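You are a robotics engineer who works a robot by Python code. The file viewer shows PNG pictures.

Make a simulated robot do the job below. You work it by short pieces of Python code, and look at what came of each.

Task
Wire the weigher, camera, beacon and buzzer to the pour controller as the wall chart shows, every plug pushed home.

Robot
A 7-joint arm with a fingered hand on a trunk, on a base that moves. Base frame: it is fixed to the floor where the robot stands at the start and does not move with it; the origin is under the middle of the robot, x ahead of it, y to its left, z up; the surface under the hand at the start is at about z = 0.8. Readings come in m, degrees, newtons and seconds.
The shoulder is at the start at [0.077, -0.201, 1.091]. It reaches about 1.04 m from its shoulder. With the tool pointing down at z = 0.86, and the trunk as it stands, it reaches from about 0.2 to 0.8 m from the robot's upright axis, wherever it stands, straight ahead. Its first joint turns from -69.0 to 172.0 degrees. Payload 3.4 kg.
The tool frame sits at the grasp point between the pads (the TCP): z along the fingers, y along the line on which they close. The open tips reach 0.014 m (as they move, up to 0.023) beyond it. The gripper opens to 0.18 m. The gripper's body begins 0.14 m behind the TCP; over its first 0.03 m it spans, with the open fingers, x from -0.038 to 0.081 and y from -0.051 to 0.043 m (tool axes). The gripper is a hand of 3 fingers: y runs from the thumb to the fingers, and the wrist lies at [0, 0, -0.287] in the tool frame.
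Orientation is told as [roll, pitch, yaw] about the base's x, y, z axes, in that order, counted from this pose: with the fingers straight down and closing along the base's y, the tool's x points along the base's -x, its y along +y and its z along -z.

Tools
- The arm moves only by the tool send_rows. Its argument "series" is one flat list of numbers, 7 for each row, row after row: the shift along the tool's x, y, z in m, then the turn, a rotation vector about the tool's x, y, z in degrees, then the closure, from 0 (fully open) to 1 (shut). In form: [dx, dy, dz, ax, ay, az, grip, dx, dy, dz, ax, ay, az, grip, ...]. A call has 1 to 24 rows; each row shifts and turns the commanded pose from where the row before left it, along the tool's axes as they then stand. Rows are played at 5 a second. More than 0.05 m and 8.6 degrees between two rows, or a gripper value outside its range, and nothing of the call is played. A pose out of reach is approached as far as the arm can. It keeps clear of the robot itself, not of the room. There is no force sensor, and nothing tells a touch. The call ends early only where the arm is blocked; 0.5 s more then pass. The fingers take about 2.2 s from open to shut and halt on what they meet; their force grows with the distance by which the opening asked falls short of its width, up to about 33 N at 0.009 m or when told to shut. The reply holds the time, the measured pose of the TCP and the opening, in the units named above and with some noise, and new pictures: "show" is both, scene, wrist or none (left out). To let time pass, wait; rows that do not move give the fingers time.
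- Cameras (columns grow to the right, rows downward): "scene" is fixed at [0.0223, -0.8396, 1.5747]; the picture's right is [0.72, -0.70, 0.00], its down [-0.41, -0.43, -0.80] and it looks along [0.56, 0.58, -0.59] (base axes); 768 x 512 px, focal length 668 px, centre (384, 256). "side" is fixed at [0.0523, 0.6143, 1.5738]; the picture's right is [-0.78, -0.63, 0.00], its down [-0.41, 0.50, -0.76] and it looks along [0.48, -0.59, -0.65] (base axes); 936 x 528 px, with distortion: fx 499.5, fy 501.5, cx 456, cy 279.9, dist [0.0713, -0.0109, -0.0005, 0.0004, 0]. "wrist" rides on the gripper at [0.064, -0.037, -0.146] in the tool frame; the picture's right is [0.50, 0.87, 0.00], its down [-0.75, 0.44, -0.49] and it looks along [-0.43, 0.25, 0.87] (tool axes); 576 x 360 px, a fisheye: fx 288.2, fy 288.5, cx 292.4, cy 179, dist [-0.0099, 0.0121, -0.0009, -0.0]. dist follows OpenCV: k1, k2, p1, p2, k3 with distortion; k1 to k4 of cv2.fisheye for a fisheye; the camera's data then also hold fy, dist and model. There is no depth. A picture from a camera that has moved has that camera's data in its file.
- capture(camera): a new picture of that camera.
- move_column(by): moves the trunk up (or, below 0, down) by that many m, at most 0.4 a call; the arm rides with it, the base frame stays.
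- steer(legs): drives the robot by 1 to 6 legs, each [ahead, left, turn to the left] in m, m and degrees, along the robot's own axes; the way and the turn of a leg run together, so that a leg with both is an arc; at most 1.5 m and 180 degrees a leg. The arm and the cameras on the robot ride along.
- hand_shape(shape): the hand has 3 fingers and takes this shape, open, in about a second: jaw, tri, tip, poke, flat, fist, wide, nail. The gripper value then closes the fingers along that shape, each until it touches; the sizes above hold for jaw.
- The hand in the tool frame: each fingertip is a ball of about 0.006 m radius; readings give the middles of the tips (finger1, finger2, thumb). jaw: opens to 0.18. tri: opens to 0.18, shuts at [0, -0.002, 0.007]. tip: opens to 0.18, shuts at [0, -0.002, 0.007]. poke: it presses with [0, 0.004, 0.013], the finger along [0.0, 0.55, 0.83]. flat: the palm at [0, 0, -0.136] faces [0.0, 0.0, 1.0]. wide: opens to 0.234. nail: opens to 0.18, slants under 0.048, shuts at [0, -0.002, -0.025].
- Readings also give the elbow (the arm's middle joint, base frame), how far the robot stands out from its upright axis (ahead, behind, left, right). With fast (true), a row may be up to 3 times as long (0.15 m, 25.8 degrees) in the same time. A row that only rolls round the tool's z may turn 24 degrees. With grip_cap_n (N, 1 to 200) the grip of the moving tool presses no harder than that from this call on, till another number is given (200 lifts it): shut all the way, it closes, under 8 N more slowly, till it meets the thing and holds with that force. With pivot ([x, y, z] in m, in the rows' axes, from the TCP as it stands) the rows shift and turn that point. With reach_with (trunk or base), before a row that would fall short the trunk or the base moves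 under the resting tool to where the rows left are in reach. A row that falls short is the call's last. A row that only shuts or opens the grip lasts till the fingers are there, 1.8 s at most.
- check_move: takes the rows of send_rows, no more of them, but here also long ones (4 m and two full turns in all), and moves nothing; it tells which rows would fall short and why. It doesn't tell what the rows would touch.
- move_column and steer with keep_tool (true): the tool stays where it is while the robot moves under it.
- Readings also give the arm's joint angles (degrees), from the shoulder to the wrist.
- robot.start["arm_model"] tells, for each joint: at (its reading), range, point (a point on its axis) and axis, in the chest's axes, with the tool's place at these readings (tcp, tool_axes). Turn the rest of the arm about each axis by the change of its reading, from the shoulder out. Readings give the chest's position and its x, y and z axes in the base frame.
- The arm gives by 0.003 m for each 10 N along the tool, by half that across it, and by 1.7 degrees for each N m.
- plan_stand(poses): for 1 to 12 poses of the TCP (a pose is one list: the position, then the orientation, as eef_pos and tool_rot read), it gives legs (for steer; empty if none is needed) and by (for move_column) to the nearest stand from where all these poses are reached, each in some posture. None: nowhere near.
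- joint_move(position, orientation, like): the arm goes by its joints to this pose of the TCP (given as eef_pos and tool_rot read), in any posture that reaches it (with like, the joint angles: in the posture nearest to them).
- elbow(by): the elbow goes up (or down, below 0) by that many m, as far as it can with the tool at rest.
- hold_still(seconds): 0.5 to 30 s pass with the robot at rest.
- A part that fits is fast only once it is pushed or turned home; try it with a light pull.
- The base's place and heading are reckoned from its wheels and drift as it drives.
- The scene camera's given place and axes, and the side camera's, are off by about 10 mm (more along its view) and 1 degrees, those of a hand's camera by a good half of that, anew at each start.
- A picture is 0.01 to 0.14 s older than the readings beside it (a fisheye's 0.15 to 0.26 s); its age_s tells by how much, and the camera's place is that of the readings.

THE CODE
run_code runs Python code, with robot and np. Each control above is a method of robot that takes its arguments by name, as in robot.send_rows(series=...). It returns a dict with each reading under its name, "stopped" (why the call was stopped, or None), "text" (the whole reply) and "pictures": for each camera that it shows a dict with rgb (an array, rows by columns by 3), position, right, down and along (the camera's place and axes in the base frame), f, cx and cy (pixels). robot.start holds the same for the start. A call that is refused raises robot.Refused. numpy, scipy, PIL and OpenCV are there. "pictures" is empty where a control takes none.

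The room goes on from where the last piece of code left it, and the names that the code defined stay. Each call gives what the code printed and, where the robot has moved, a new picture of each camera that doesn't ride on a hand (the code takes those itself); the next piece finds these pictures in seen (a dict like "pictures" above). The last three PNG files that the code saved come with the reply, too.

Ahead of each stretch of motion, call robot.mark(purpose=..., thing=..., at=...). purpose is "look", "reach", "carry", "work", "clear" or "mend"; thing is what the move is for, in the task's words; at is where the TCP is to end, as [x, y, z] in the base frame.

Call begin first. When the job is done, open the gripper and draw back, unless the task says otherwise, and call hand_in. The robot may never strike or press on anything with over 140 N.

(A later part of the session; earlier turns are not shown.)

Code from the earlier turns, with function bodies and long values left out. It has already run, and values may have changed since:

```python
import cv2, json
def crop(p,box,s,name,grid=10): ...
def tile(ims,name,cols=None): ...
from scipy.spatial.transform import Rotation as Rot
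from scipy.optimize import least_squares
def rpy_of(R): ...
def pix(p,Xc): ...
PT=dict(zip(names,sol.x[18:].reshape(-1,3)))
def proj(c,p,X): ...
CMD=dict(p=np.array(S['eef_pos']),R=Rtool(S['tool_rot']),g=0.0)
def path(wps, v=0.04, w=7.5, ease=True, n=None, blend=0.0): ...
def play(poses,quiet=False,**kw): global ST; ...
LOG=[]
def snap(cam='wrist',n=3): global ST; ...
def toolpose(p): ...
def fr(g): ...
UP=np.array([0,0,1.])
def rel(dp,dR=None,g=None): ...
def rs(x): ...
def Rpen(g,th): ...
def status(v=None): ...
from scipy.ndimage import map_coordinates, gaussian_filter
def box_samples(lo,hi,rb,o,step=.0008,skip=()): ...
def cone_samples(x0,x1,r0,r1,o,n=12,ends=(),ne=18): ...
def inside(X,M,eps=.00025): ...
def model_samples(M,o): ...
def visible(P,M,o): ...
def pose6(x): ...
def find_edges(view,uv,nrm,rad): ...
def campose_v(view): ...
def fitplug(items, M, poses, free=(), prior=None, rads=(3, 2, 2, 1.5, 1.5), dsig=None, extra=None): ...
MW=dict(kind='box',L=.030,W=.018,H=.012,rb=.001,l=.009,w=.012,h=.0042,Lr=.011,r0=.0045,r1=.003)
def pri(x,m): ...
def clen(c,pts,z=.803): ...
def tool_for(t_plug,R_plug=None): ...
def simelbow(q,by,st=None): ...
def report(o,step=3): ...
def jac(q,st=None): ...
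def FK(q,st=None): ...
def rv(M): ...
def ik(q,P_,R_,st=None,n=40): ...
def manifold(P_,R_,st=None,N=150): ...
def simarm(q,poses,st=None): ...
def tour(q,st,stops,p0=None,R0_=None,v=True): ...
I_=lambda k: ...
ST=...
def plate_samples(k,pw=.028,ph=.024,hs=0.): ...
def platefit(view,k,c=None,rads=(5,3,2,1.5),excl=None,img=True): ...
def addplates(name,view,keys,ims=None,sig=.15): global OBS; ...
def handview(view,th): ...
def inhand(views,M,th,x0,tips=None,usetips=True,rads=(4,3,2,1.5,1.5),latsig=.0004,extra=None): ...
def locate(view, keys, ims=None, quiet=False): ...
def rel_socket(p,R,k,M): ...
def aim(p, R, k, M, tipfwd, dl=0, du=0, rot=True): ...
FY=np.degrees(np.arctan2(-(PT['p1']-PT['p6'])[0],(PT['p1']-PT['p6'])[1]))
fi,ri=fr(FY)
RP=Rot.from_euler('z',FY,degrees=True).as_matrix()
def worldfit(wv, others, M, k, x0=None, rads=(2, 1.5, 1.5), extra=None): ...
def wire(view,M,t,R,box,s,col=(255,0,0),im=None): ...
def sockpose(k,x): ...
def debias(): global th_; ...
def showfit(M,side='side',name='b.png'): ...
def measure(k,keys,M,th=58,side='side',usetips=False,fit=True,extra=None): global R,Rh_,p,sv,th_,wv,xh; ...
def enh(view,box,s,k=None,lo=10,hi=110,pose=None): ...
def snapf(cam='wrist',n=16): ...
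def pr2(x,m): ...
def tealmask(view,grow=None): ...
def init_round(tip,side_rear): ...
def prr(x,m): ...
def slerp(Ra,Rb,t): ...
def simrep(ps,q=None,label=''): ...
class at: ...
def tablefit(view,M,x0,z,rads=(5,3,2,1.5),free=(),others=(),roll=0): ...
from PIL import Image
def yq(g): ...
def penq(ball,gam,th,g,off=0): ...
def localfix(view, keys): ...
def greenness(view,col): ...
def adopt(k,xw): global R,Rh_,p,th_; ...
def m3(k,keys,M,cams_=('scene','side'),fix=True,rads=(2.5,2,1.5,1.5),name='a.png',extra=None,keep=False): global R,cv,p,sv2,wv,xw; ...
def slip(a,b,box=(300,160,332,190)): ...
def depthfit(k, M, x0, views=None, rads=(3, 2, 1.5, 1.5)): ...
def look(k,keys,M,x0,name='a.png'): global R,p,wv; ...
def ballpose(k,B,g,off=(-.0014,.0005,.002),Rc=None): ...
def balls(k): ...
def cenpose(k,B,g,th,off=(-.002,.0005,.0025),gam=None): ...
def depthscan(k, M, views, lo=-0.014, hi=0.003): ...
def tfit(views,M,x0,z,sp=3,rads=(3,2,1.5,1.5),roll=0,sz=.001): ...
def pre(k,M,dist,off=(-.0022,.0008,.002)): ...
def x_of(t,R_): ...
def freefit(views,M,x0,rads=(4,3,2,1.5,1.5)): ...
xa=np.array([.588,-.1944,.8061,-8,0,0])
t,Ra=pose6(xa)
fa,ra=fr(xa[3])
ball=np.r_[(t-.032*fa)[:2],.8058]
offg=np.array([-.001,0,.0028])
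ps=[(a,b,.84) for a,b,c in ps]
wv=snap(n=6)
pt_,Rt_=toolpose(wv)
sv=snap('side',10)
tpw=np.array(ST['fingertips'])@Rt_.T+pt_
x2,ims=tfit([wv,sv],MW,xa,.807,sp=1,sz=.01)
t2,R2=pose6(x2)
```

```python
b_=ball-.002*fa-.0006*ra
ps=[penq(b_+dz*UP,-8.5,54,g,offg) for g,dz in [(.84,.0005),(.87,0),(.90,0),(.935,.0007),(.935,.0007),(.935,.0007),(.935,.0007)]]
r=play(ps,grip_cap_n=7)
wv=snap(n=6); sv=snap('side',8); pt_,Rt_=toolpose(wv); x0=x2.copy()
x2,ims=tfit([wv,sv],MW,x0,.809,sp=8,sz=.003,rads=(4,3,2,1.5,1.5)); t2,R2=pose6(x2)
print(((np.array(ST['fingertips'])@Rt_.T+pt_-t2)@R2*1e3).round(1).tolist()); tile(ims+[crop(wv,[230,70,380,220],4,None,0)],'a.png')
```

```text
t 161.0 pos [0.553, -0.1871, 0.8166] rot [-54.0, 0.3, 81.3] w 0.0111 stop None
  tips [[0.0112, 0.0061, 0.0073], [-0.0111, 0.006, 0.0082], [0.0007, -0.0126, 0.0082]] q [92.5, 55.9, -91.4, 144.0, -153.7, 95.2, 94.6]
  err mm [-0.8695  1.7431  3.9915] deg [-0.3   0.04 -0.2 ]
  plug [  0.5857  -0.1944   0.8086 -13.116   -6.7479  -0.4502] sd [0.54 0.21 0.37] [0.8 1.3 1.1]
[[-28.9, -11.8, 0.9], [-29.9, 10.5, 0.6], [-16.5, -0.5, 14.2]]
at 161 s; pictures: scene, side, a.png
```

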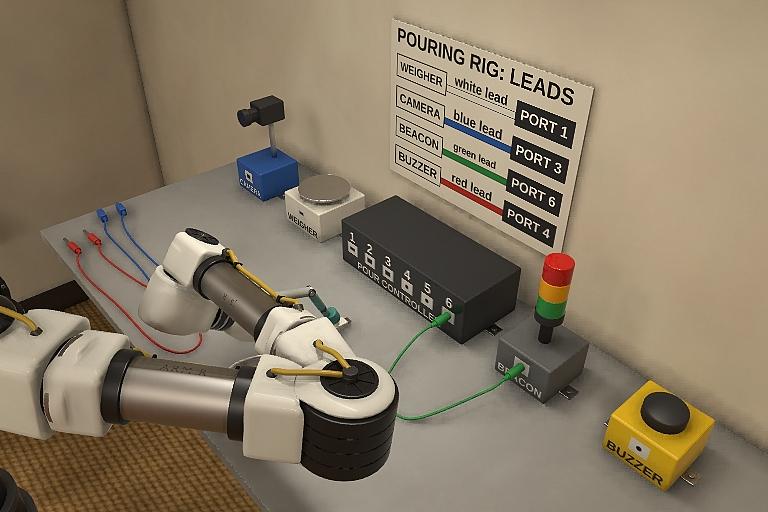

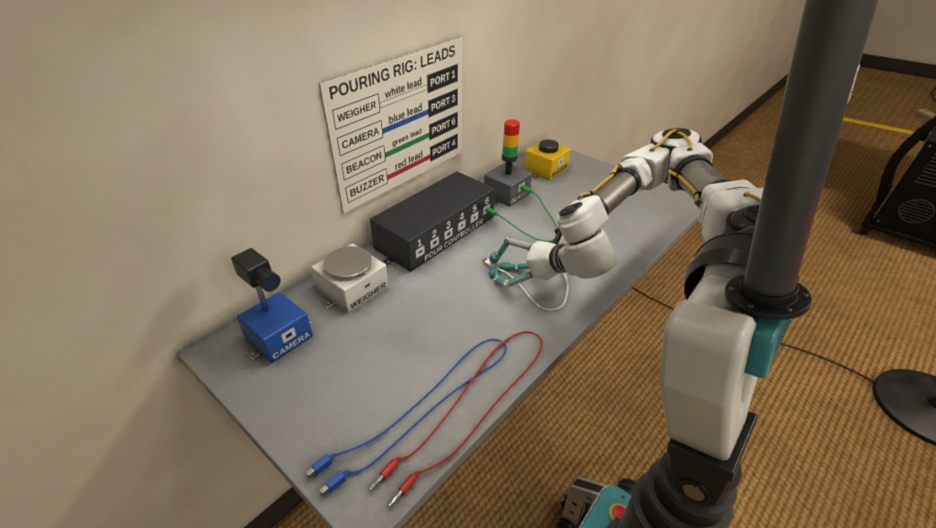

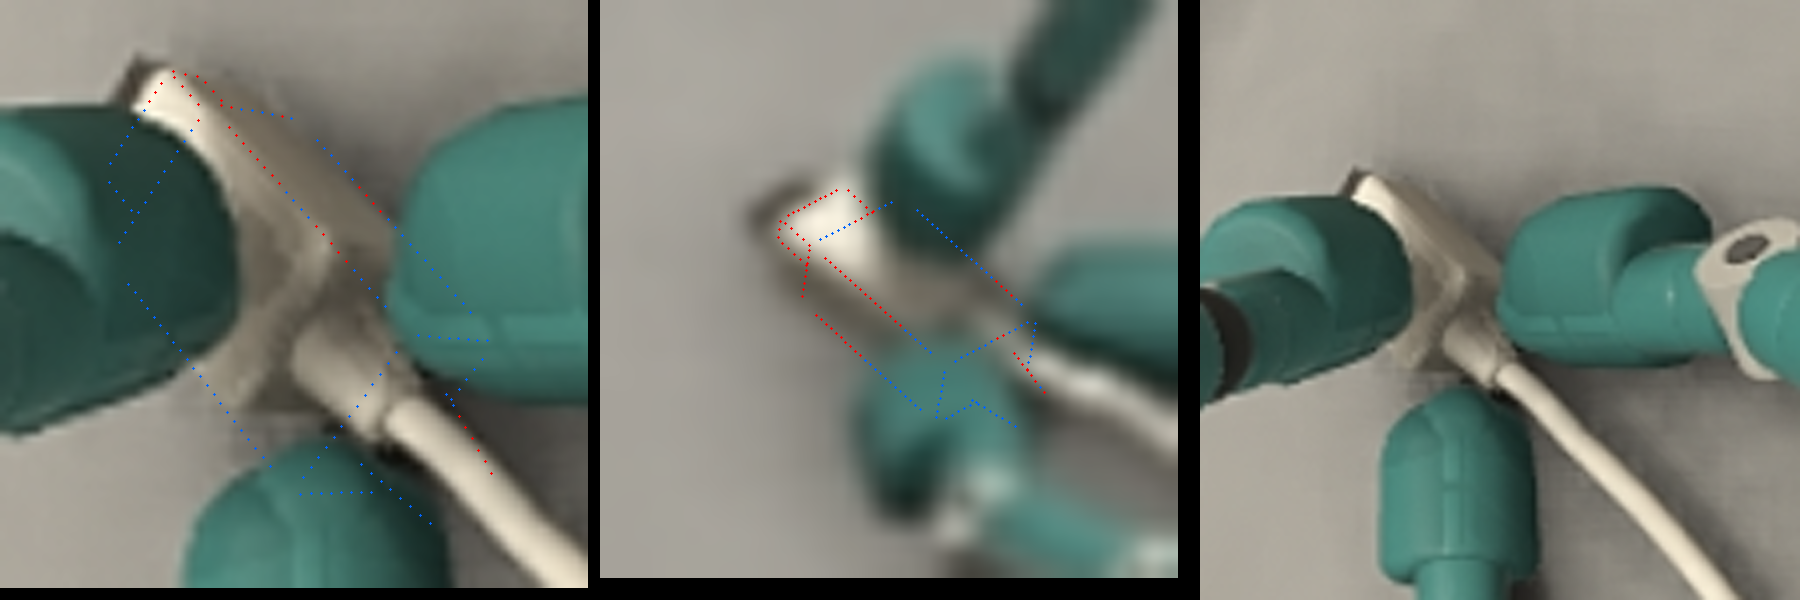

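```python
L=[v for v in LOG if v['cam']=='wrist' and 'tool' in v and np.linalg.norm(v['tool'][0]-PT['p1'])<.09]
print([(v['id'],(RP.T@(v['tool'][0]-PT['p1'])*1e3).round(1).tolist()) for v in L])
ims=[]
for v in L:
    o,Rc=v['rpose']; u=pix(v,(PT['p1']-.012*fi-o)@Rc)[0].astype(int); im=crop(v,[u[0]-35,u[1]-35,u[0]+45,u[1]+45],6,None,0); cv2.putText(im,str(v['id']),(10,30),0,1,(255,255,0),2); ims.append(im)
tile(ims[-12:],'a.png',4)
```

```text
[(30, [-70.0, 1.5, 11.3]), (31, [-40.5, 1.2, 6.5]), (33, [-35.2, 1.0, 8.2]), (35, [-29.6, 2.1, 10.3]), (37, [-20.9, 0.4, 8.6]), (40, [-23.0, 1.5, 7.4]), (42, [-20.1, 2.1, 4.1]), (44, [-20.6, 1.1, 5.4]), (46, [-18.5, 0.7, 6.2]), (48, [-20.1, 2.3, 5.4]), (50, [-16.5, 1.3, 5.3]), (52, [-16.5, 1.6, 5.2]), (54, [-13.8, 3.1, 5.1]), (56, [-13.2, 3.1, 4.9]), (60, [-11.4, 3.0, 5.0]), (62, [-13.3, 2.4, 5.5]), (64, [-16.3, 3.3, 4.4])]
at 161 s; pictures: a.png
```

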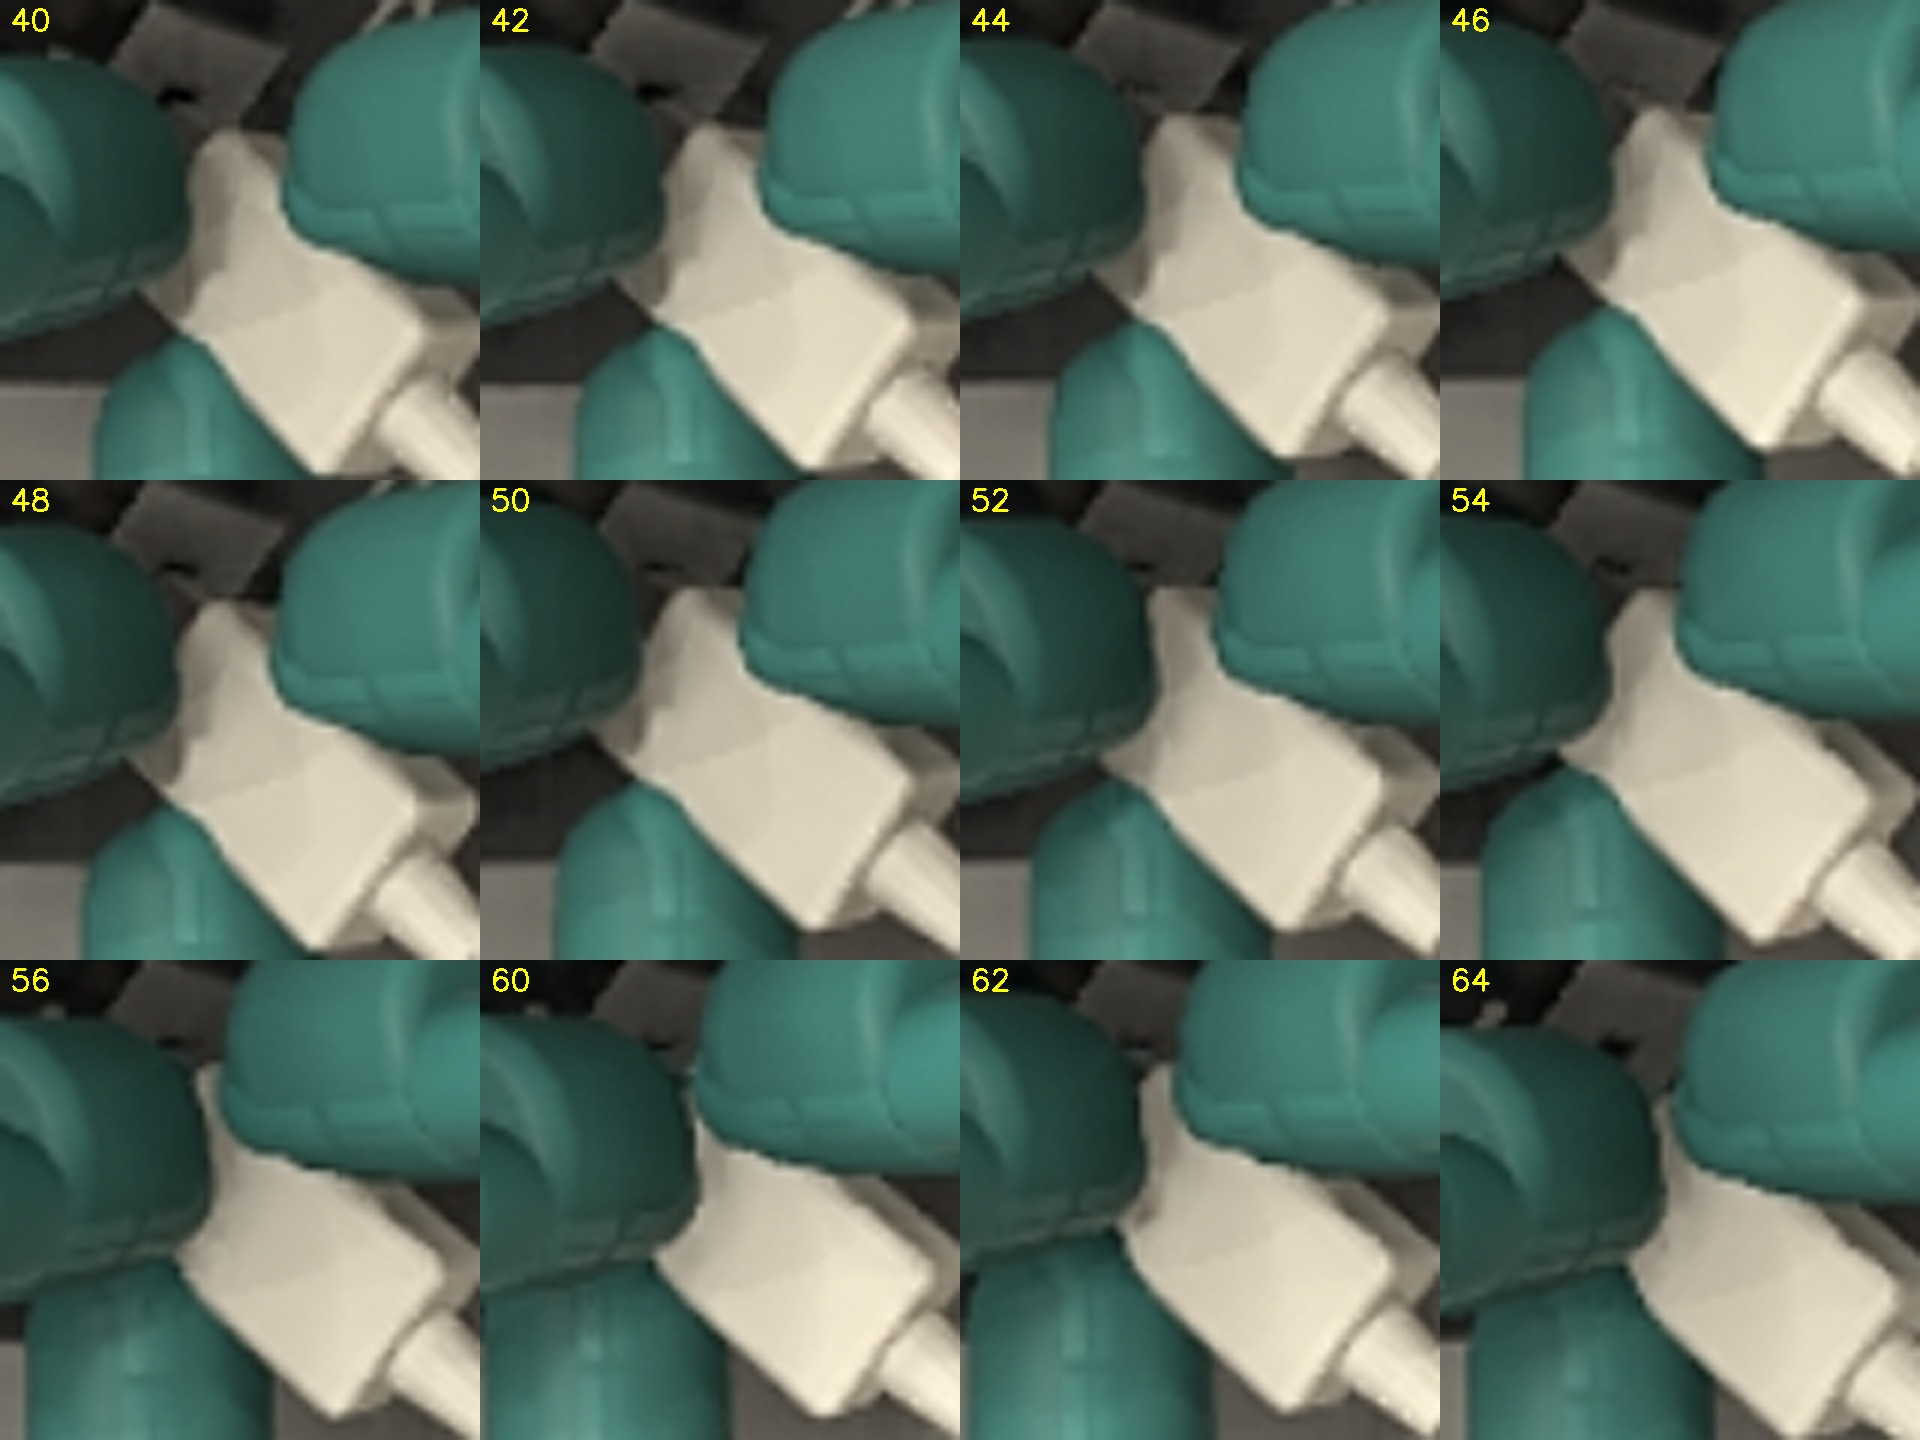

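```python
x0=None; out=[]
for v in L[1:]:
    s=LOG[v['id']+1] if LOG[v['id']+1]['cam']=='side' else None
    xs=np.array([-.0085,0,0,0,0,0.]) if x0 is None else x0.copy()
    if v['id']==31: xs[0]=-.015
    if v['id']==33: xs[0]=-.010
    print(v['id'],end='')
    x0,ims=worldfit(v,[s],MW,'p1',x0=xs,rads=(4,3,2,1.5,1.5)); out.append(cv2.resize(ims[0],(480,480)))
tile(out,'a.png',4)
```

```text
31  body front [-18.9   -0.91   1.04] tip [-9.9  -0.76  0.79] ypr [ 1.   1.6 -1.1] sd [0.29 0.14 0.39] [0.4 0.7 1. ]
33  body front [-11.43  -0.6    0.7 ] tip [-2.51 -0.25 -0.43] ypr [ 2.3  7.2 -0.3] sd [0.55 0.2  0.61] [0.4 1.1 0.9]
35  body front [-9.4  -0.38  4.41] tip [-0.4  -0.18  4.2 ] ypr [ 1.3  1.3 -1.2] sd [0.3  0.15 0.48] [0.4 0.9 0.9]
37  body front [-9.01 -1.49  2.81] tip [-0.03 -1.3   3.36] ypr [ 1.2 -3.5 -0.8] sd [0.25 0.2  0.44] [0.4 0.7 1.2]
40  body front [-10.58  -0.46   1.33] tip [-1.59 -0.2   1.  ] ypr [ 1.6  2.1 -0.2] sd [0.24 0.18 0.48] [0.3 0.8 1.3]
42  body front [-8.74  0.34 -2.52] tip [ 0.25  0.74 -2.76] ypr [ 2.5  1.6 -1.9] sd [0.23 0.17 0.47] [0.3 0.8 1.2]
44  body front [-8.47 -0.82 -0.11] tip [ 0.52 -0.42 -0.2 ] ypr [ 2.6  0.6 -3.8] sd [0.24 0.22 0.55] [0.4 1.  1.3]
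46  body front [-8.11 -0.87 -0.09] tip [ 0.86 -0.27 -0.5 ] ypr [ 3.8  2.6 -3.7] sd [0.23 0.2  0.43] [0.4 0.7 1.3]
48  body front [-8.39  0.12  0.47] tip [0.61 0.28 0.44] ypr [ 1.1  0.2 -0.7] sd [0.23 0.17 0.57] [0.3 0.8 1.2]
50  body front [-6.14 -0.21 -1.19] tip [ 2.83  0.38 -0.78] ypr [ 3.7 -2.6 -2.4] sd [0.2  0.23 0.52] [0.4 0.8 1.1]
52  body front [-6.17 -0.71  0.06] tip [ 2.81 -0.41  0.55] ypr [ 1.9 -3.1 -2.7] sd [0.21 0.37 0.75] [0.6 1.  1.3]
54  body front [-5.52 -0.15 -1.52] tip [ 3.44 -0.24 -0.73] ypr [-0.6 -5.1  0.3] sd [0.21 0.27 0.68] [0.4 0.9 1.1]
56  body front [-5.17  0.22 -2.64] tip [ 3.77  0.33 -1.61] ypr [ 0.7 -6.6 -0.4] sd [0.27 0.35 0.97] [0.6 1.  1. ]
60  body front [-5.58 -0.08 -1.63] tip [ 3.32  0.11 -0.31] ypr [ 1.2 -8.4 -0.3] sd [0.19 0.32 0.71] [0.6 0.9 0.9]
62  body front [-6.09 -1.56  1.51] tip [ 2.75 -1.81  3.22] ypr [ -1.6 -10.9  -0.3] sd [0.19 0.29 0.65] [0.5 1.1 1. ]
64  body front [-7.96 -0.23  1.9 ] tip [ 0.73 -0.35  4.24] ypr [ -0.8 -15.   -0.1] sd [0.24 0.36 0.87] [0.6 1.3 1.1]
at 161 s; pictures: a.png
```

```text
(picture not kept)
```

```python
wv=snap(n=6); sv=snap('side',8); pt_,Rt_=toolpose(wv); tpw=np.array(ST['fingertips'])@Rt_.T+pt_
x0=np.r_[np.array([.5874,-.1933,.8081])+.006*fa,-9,0,0]
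x2,ims=tfit([wv],MW,x0,.8078,sp=1,sz=.0003,rads=(6,4,3,2,1.5,1.5)); t2,R2=pose6(x2); print(((tpw-t2)@R2*1e3).round(1).tolist())
x3,ims2=tfit([wv,sv],MW,x2,.8078,sp=1,sz=.003); t3,R3=pose6(x3); print(((tpw-t3)@R3*1e3).round(1).tolist()); tile(ims+ims2,'a.png')
```

```text
plug [ 0.5925 -0.1942  0.8078 -6.8911  0.653   0.9817] sd [0.44 0.22 0.3 ] [0.5 0.5 1.1]
[[-36.7, -9.7, -1.8], [-35.2, 12.6, -2.7], [-24.8, 0.8, 12.7]]
  plug [ 0.5928 -0.1944  0.8076 -7.3156  0.4569  0.0694] sd [0.33 0.21 0.28] [0.5 0.4 1. ]
[[-36.9, -9.8, -1.7], [-35.6, 12.5, -2.3], [-25.1, 0.5, 13.0]]
at 161 s; pictures: a.png
```

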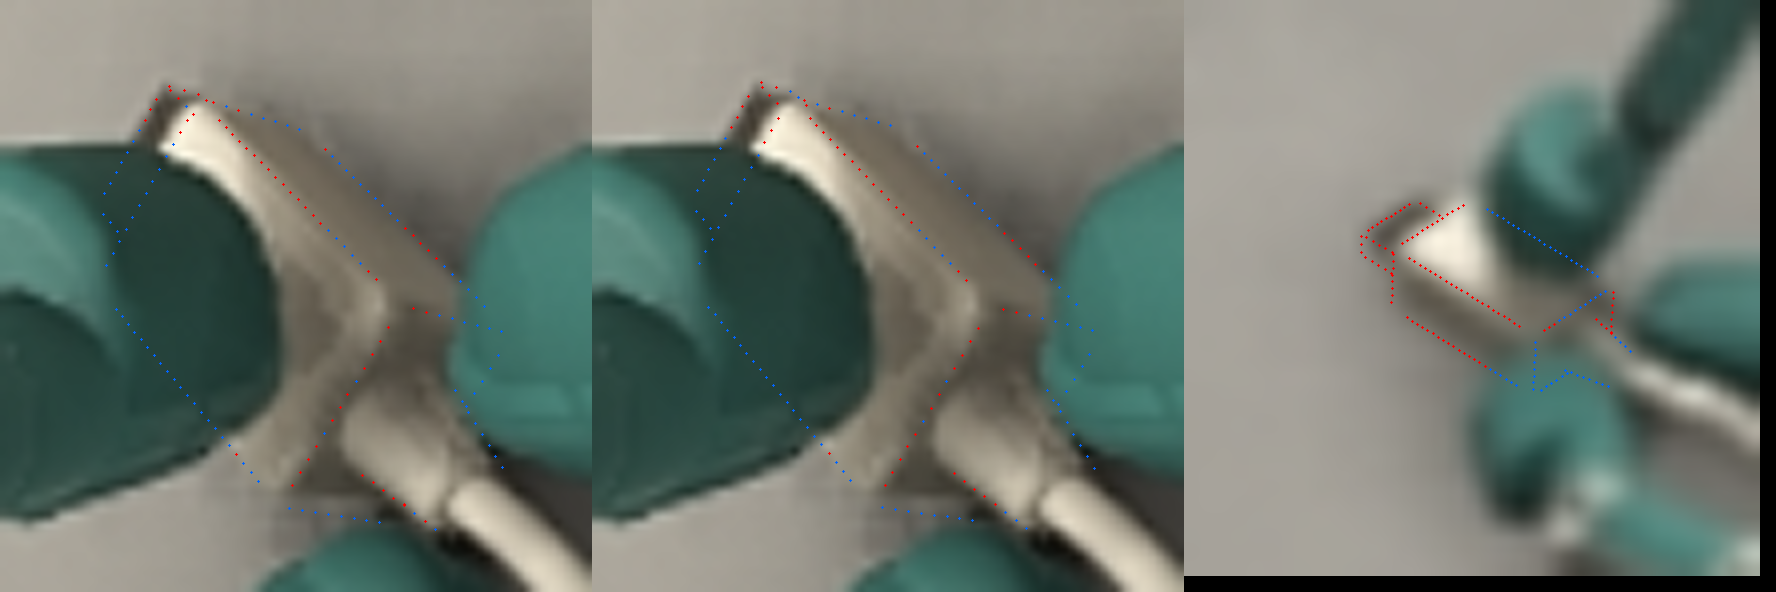

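```python
b2=b_+.0112*fa+.0014*ra; b2[2]=.8058
ps=[penq(b_+.002*UP,-8.2,54,.89,offg),penq(b_+.002*UP+.001*ra,-7.8,54,.845,offg),penq((b_+b2)/2+.002*UP,-7.3,54,.845,offg),penq(b2+.001*UP,-7,54,.845,offg),penq(b2,-7,54,.845,offg)]
ps+=[penq(b2+dz*UP,-7,54,g,offg) for g,dz in [(.872,0),(.905,.0005),(.905,.0005),(.905,.0005),(.905,.0005)]]
r=play(ps,grip_cap_n=7)
wv=snap(n=6); sv=snap('side',8); pt_,Rt_=toolpose(wv); x0=x2.copy()
x2,ims=tfit([wv,sv],MW,x0,.809,sp=8,sz=.003,rads=(5,4,3,2,1.5,1.5)); t2,R2=pose6(x2)
print(((np.array(ST['fingertips'])@Rt_.T+pt_-t2)@R2*1e3).round(1).tolist()); tile(ims+[crop(wv,[230,70,380,220],4,None,0)],'a.png')
```

```text
t 163.6 pos [0.5639, -0.1899, 0.8186] rot [-53.9, 0.1, 82.9] w 0.017 stop None
  tips [[0.014, 0.0079, 0.008], [-0.0142, 0.0064, 0.0079], [0.0, -0.0152, 0.007]] q [92.9, 57.9, -91.1, 142.8, -153.1, 91.2, 92.2]
  err mm [-1.7458  2.0374  4.9634] deg [-0.09  0.11 -0.1 ]
  plug [ 0.5907 -0.1953  0.8089 -7.8771  1.3512  0.1974] sd [0.33 0.17 0.34] [0.4 0.4 0.8]
[[-25.1, -12.2, -3.6], [-24.7, 16.0, -2.4], [-12.9, 2.1, 15.9]]
at 164 s; pictures: scene, side, a.png
```

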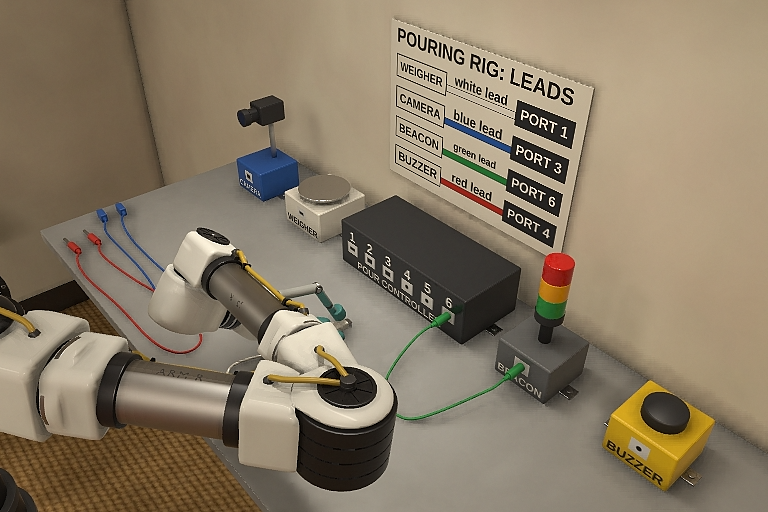

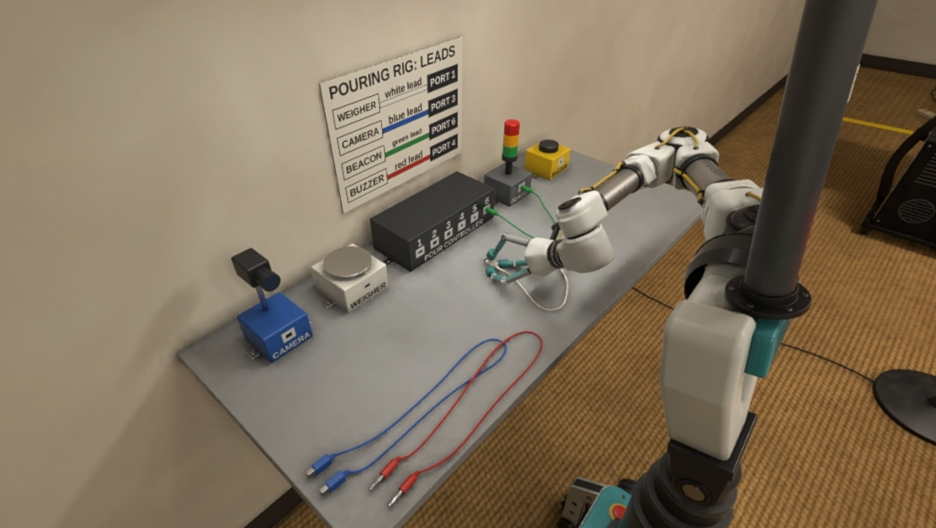

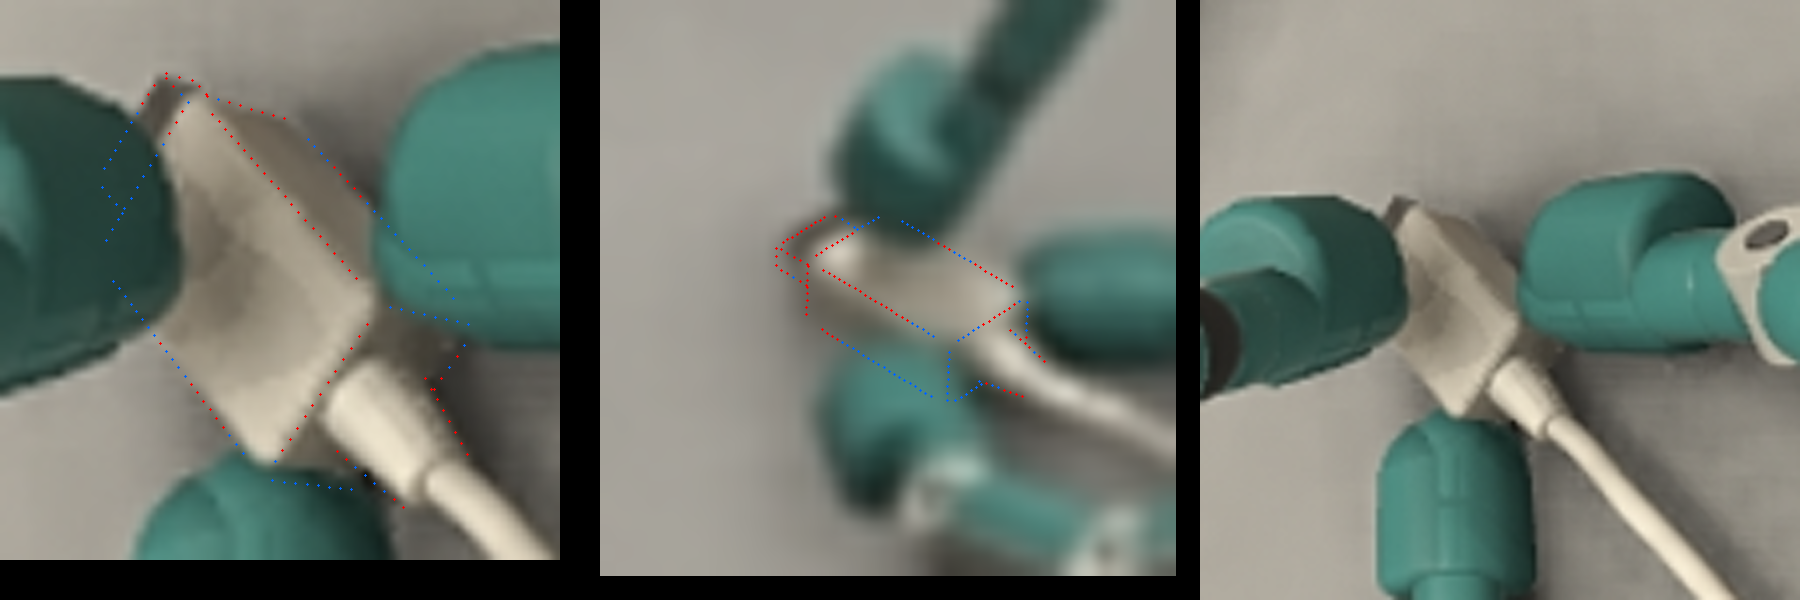

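```python
r=play([rel([0,0,.0005],g=.93)]*3,grip_cap_n=7)
robot.mark(purpose='carry',thing='white lead plug to the weigher',at=[float(x) for x in PT['pW']-.04*fi])
r=play(path([rel([.012,.012,.018])],v=.007))
wv=snap(n=6); sv=snap('side',8); pt_,Rt_=toolpose(wv)
xh,th_,Rh_,ims=inhand([wv],MW,54,np.array([.027,-.001,-.008,0,0,0]),rads=(6,4,3,2,1.5,1.5)); debias()
x2,ims2=freefit([wv,sv],MW,x_of(pt_+Rt_@th_,Rt_@Rh_),rads=(2,1.5,1.5)); t2,R2=pose6(x2)
print(((np.array(ST['fingertips'])@Rt_.T+pt_-t2)@R2*1e3).round(1).tolist()); tile(ims+ims2,'a.png')
```

```text
t 164.7 pos [0.5642, -0.1904, 0.8191] rot [-53.9, 0.1, 82.9] w 0.0152 stop None
  tips [[0.0129, 0.0049, 0.0076], [-0.011, 0.0024, 0.0069], [0.0, -0.0075, 0.0052]] q [93.0, 58.0, -91.0, 142.8, -153.0, 91.2, 92.0]
  err mm [-1.4458  1.5374  4.9634] deg [-0.09  0.11 -0.1 ]
t 166.4 pos [0.5756, -0.1792, 0.8345] rot [-53.9, 0.1, 82.9] w 0.0149 stop None
  tips [[0.0129, 0.0049, 0.0076], [-0.0127, 0.0041, 0.0066], [0.0004, -0.0068, 0.0046]] q [94.4, 55.5, -88.8, 140.9, -149.9, 92.4, 91.1]
  err mm [-2.0458  0.7374  2.3634] deg [-0.09  0.11 -0.1 ]
in hand [ 32.8    0.54 -14.81] [  1.9  12.2 -28.8] sd [0.69 0.38 0.7 ] [0.6 1.1 5.6]
 balls in plug frame [[-30.6, -10.9, -6.1], [-30.4, 10.9, 7.4], [-28.3, -5.9, 10.4]]
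  plug [  0.6076  -0.1848   0.8209  -5.0118  12.1033 -26.8242] sd [0.54 0.28 0.67] [0.6 1.1 4.4]
[[-29.7, -10.0, -6.4], [-29.3, 12.2, 6.2], [-27.2, -4.4, 9.8]]
at 166 s; pictures: scene, side, a.png
```

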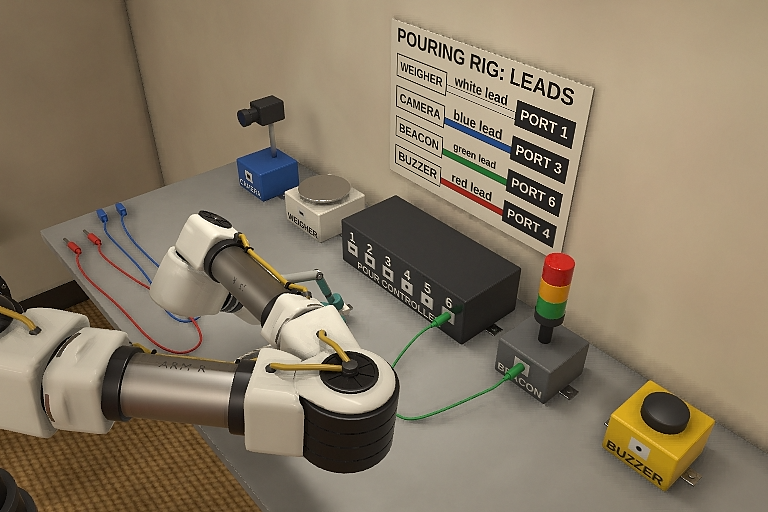

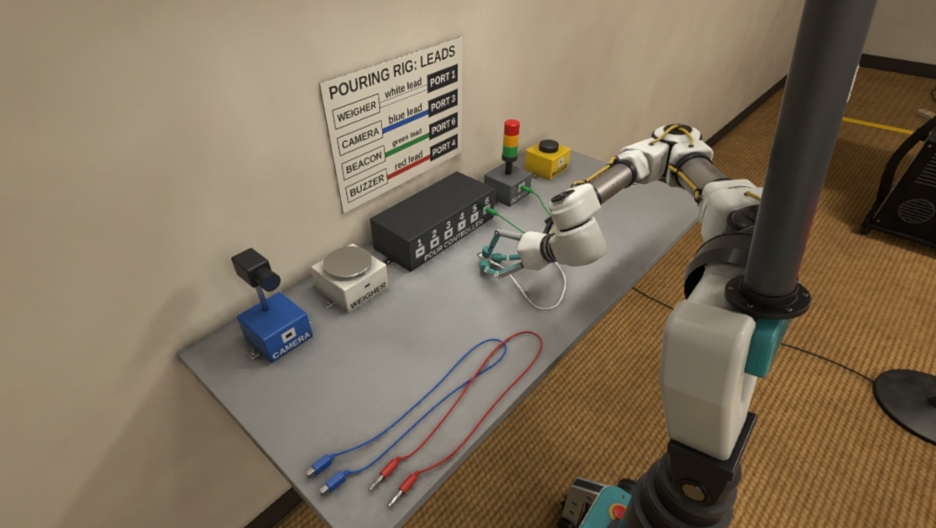

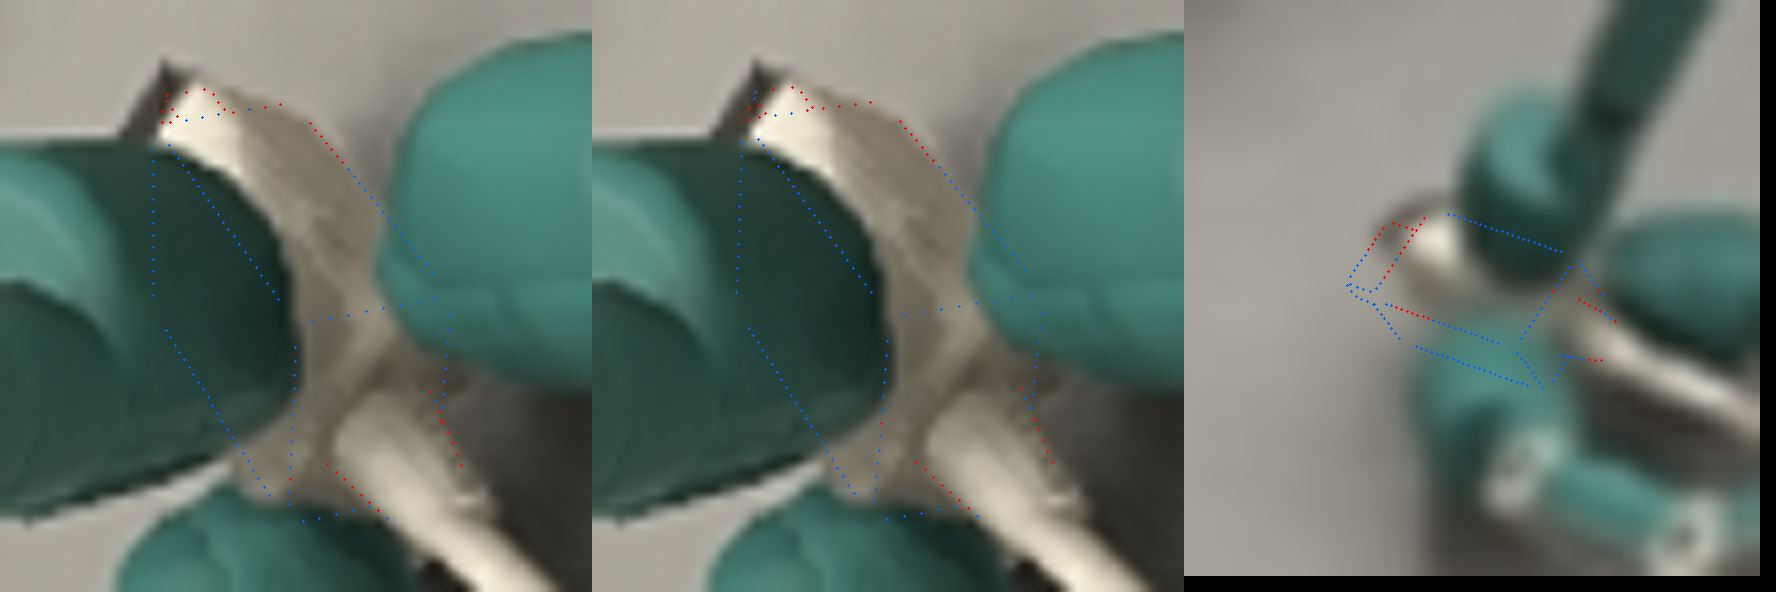

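```python
def escore(v,M,t,R_):
    o,Rc=campose_v(v); ol=R_.T@(o-t); P,T=model_samples(M,ol); m=visible(P,M,ol); P=P[m];T=T[m]
    pr=lambda X:pix(v,(X@R_.T+t-o)@Rc); uv=pr(P); tg=pr(P+1e-4*T)-uv; tg/=np.linalg.norm(tg,axis=1,keepdims=True)+1e-12; n=np.stack([tg[:,1],-tg[:,0]],1)
    if 'tm' not in v: v['tm']=tealmask(v); v['fl']=np.sqrt(v['rgb'].astype(float)+5)*12
    iu=uv.round().astype(int); ok=~v['tm'][iu[:,1],iu[:,0]]; g=lambda q:np.stack([map_coordinates(v['fl'][...,c],[q[:,1],q[:,0]],order=1) for c in range(3)],-1)
    D=np.linalg.norm(g(uv+.7*n)-g(uv-.7*n),axis=1); return (np.minimum(D,25)*ok).sum()
def search(views,M,t0,R0,sig=(.002,.001,.002,2,4,3),n=1500,top=4,seed=0,prior=.5):
    rng=np.random.default_rng(seed); sig=np.array(sig,float)
    def po(d): return t0+R0@d[:3],R0@Rot.from_euler('ZYX',d[3:],degrees=True).as_matrix()
    f=lambda d:sum(escore(v,M,*po(d)) for v in views)-prior*10*((d/sig)**2).sum()
    D=rng.normal(size=(n,6))*sig; S=np.array([f(d) for d in D]); out=[]
    for i in np.argsort(-S)[:top*2]:
        d,s=D[i],S[i]; st=.4
        for it in range(220):
            e=d+rng.normal(size=6)*sig*st*(rng.random(6)<.6); se=f(e)
            if se>s: d,s=e,se
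            st=max(.05,st*.988)
        out.append((s,d))
    out.sort(key=lambda a:-a[0]); print('  scores',[round(a[0]) for a in out]); return [po(a[1]) for a in out[:top]]
def hfit(views,M,t0,R0,**kw):
    c=search(views,M,t0,R0,**kw); x,ims=freefit(views,M,x_of(*c[0]),rads=(1.5,1.2)); return x,ims
Rh0=Rpen(0,54); t,R_=pose6(np.array([.028,0,-.006,0,0,0]))
x2,ims2=hfit([wv,sv],MW,pt_+Rt_@Rh0.T@t,Rt_@Rh0.T@R_); t2,R2=pose6(x2)
print(((np.array(ST['fingertips'])@Rt_.T+pt_-t2)@R2*1e3).round(1).tolist()); tile(ims2,'a.png')
```

```text
scores [2857, 2850, 2820, 2812, 2804, 2790, 2790, 2729]
  plug [ 0.6066 -0.1862  0.8252 -6.7239  6.2487  4.1097] sd [0.5  0.17 0.42] [0.5 0.7 1.1]
[[-28.0, -11.4, -1.6], [-28.2, 14.2, -2.2], [-24.7, 1.9, 9.1]]
at 166 s; pictures: a.png
```

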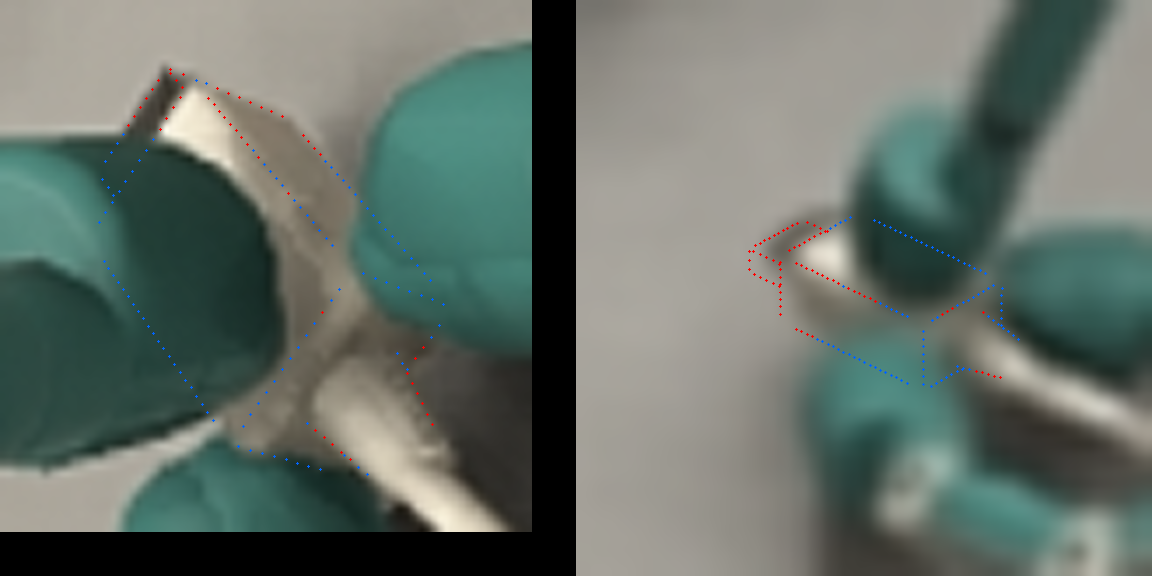

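```python
def big(v,box,s,lo=40,hi=220,grid=5):
    u=dict(v); u['rgb']=(np.clip((v['rgb'].astype(float)-lo)/(hi-lo),0,1)*255).astype(np.uint8); return crop(u,box,s,None,grid)
wv=snap(n=16); sv=snap('side',16); u=proj('side',sv,pt_)[0].astype(int)
tile([big(wv,[255,105,335,185],12,50,200),big(sv,[u[0]-22,u[1]-16,u[0]+18,u[1]+24],24,50,220)],'a.png')
```

```text
at 166 s; pictures: a.png
```

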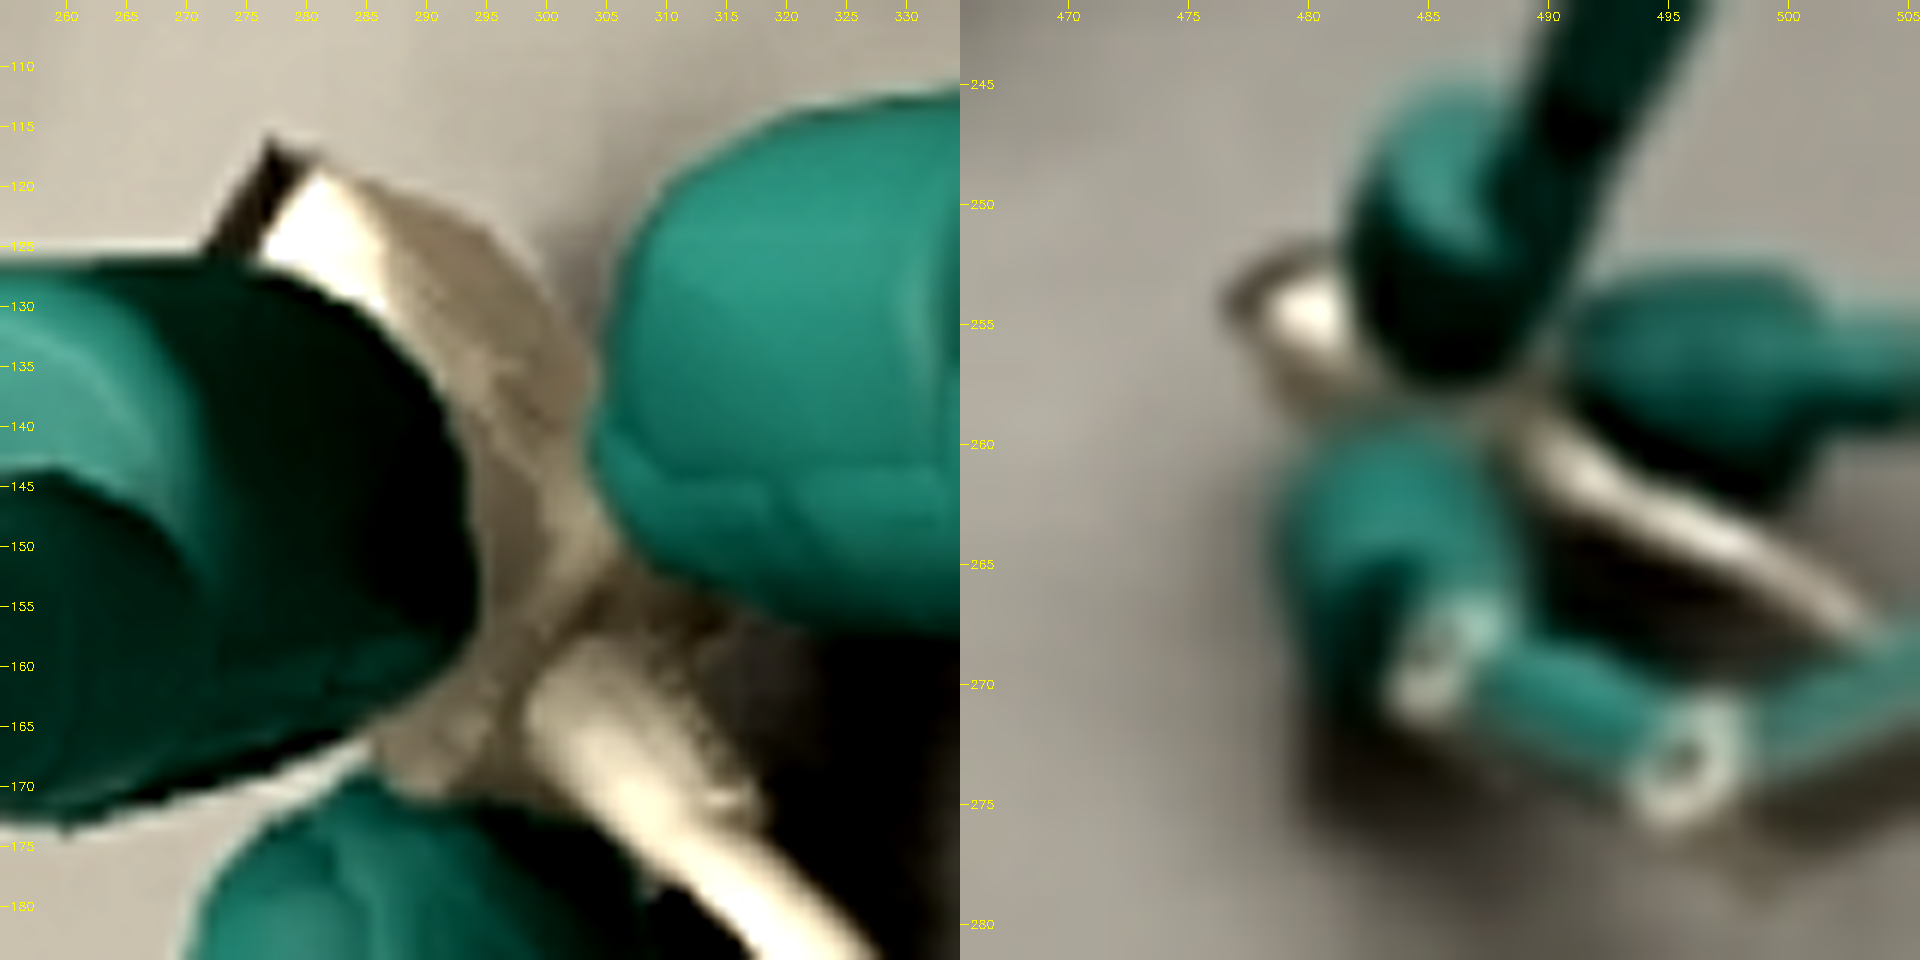

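```python
def pnp(items,x0):
    def rs(x):
        t,R_=pose6(x); r=[]
        for v,X,uv in items:
            o,Rc=campose_v(v); r+=list((pix(v,(np.array(X)*1e-3@R_.T+t-o)@Rc)-np.array(uv)).ravel())
        return np.array(r)
    s=least_squares(rs,x0,x_scale=[.001]*3+[1]*3); print('  pnp',s.x.round(4),'res',s.fun.round(1)); return s.x
pt_,Rt_=toolpose(wv)
x3=pnp([(wv,[[9,-6.1,2.1],[-.3,-8.7,5.8],[-.3,-8.7,-5.8],[-30,-8.7,5.8],[-30,8.7,5.8],[-40.3,0,0]],[[277,116],[281.3,118.7],[295,123.3],[306.5,149],[290.5,171],[313.5,175.5]]),(sv,[[9,6.1,2.1],[-.3,8.7,5.8]],[[476.6,253.8],[478,254.5]])],x2)
x4,ims=freefit([wv,sv],MW,x3,rads=(1.5,1.2)); t2,R2=pose6(x4); print(((np.array(ST['fingertips'])@Rt_.T+pt_-t2)@R2*1e3).round(1).tolist()); tile(ims,'a.png')
```

```text
pnp [ 0.6057 -0.1865  0.8257 -8.9226  2.1121  2.273 ] res [ 0.1 -0.5  0.4 -0.1  0.  -0.   0.1 -0.4 -1.3  1.7  0.8 -0.8 -0.9 -0.  -0.3  0.1]
  plug [ 0.6036 -0.1869  0.8275 -8.6501  2.8778  3.5442] sd [0.4  0.17 0.37] [0.5 0.5 1.2]
[[-24.8, -11.3, -2.1], [-25.8, 14.4, -2.6], [-21.2, 2.1, 8.5]]
at 166 s; pictures: a.png
```

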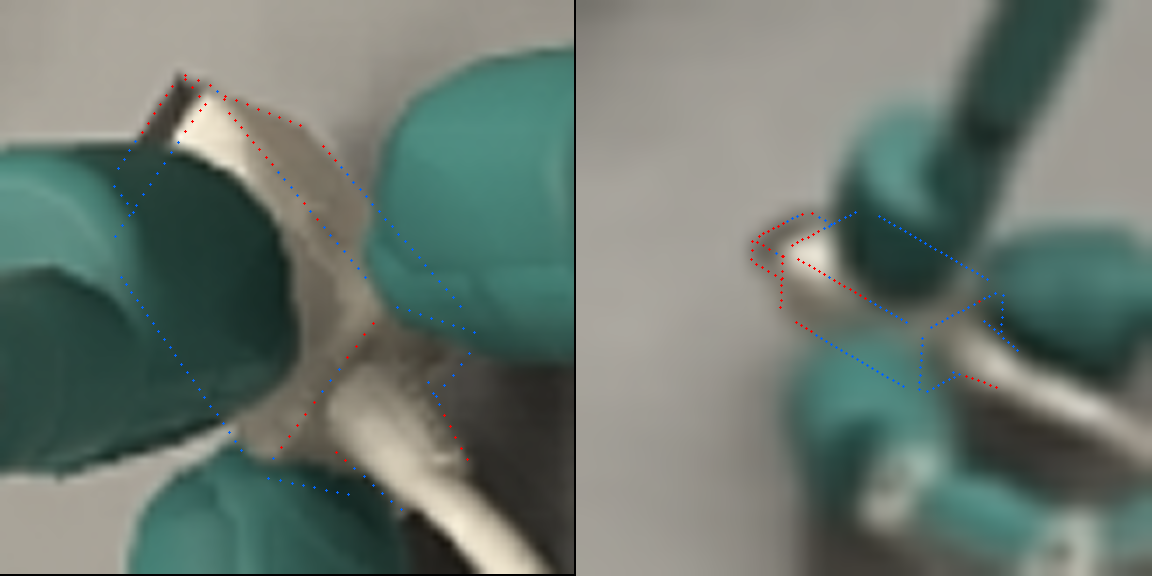

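```python
xm=(x3+x4)/2; t2,R2=pose6(xm); th_=Rt_.T@(t2-pt_); Rh_=Rt_.T@R2; wref=wv; g=CMD['g']
tg=pre('pW',MW,.016,off=(-.0015,.001,.0025)); print(tg[0],rpy_of(tg[1]))
ps=path([(np.array([.60,-.14,.86]),Rpen(-6,54),g),(np.array([.64,.03,.868]),Rpen(FY,56),g),tg],v=.028,blend=1.5); simrep(ps)
r=play(ps+[ps[-1]]*2)
wv=snap(n=10); ims=[]; addplates('wW1',wv,['pW','pK'],ims); slip(wref,wv,box=(272,112,296,126))
Image.fromarray(wv['rgb']).resize((1152,720),Image.LANCZOS).save('a.png'); tile(ims,'b.png')
```

```text
[0.6686 0.0833 0.8517] [-56.3377   3.1439  87.7068]
 13 rows end [  95.   13.  -88.  107. -152.   98.   88.] elb [ 0.46 -0.25  1.05] low 1.05 marg [74. 36. 58.  4. 12. 14. 80.] err 0.0 dq 4.0
t 169.6 pos [0.6664, 0.0849, 0.8533] rot [-56.3, 2.9, 87.8] w 0.0149 stop None
  tips [[0.0125, 0.0059, 0.0069], [-0.0127, 0.0041, 0.0066], [0.0004, -0.0068, 0.0046]] q [101.7, 11.4, -93.4, 106.7, -146.4, 96.1, 94.5]
  err mm [-2.219   1.5741  1.5546] deg [0.25 0.03 0.09]
wW1 pW [263.35 112.67] d [ 2.8  2.1 -2.8] along 4.3 hole -0.31 n 29
wW1 pK [170.96 275.99] d [-2.3 -2.9  2.3] along -4.3 hole -0.17 n 92
  plug shift in wrist picture px [ -1.25 -14.  ]
at 170 s; pictures: scene, side, a.png, b.png
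```

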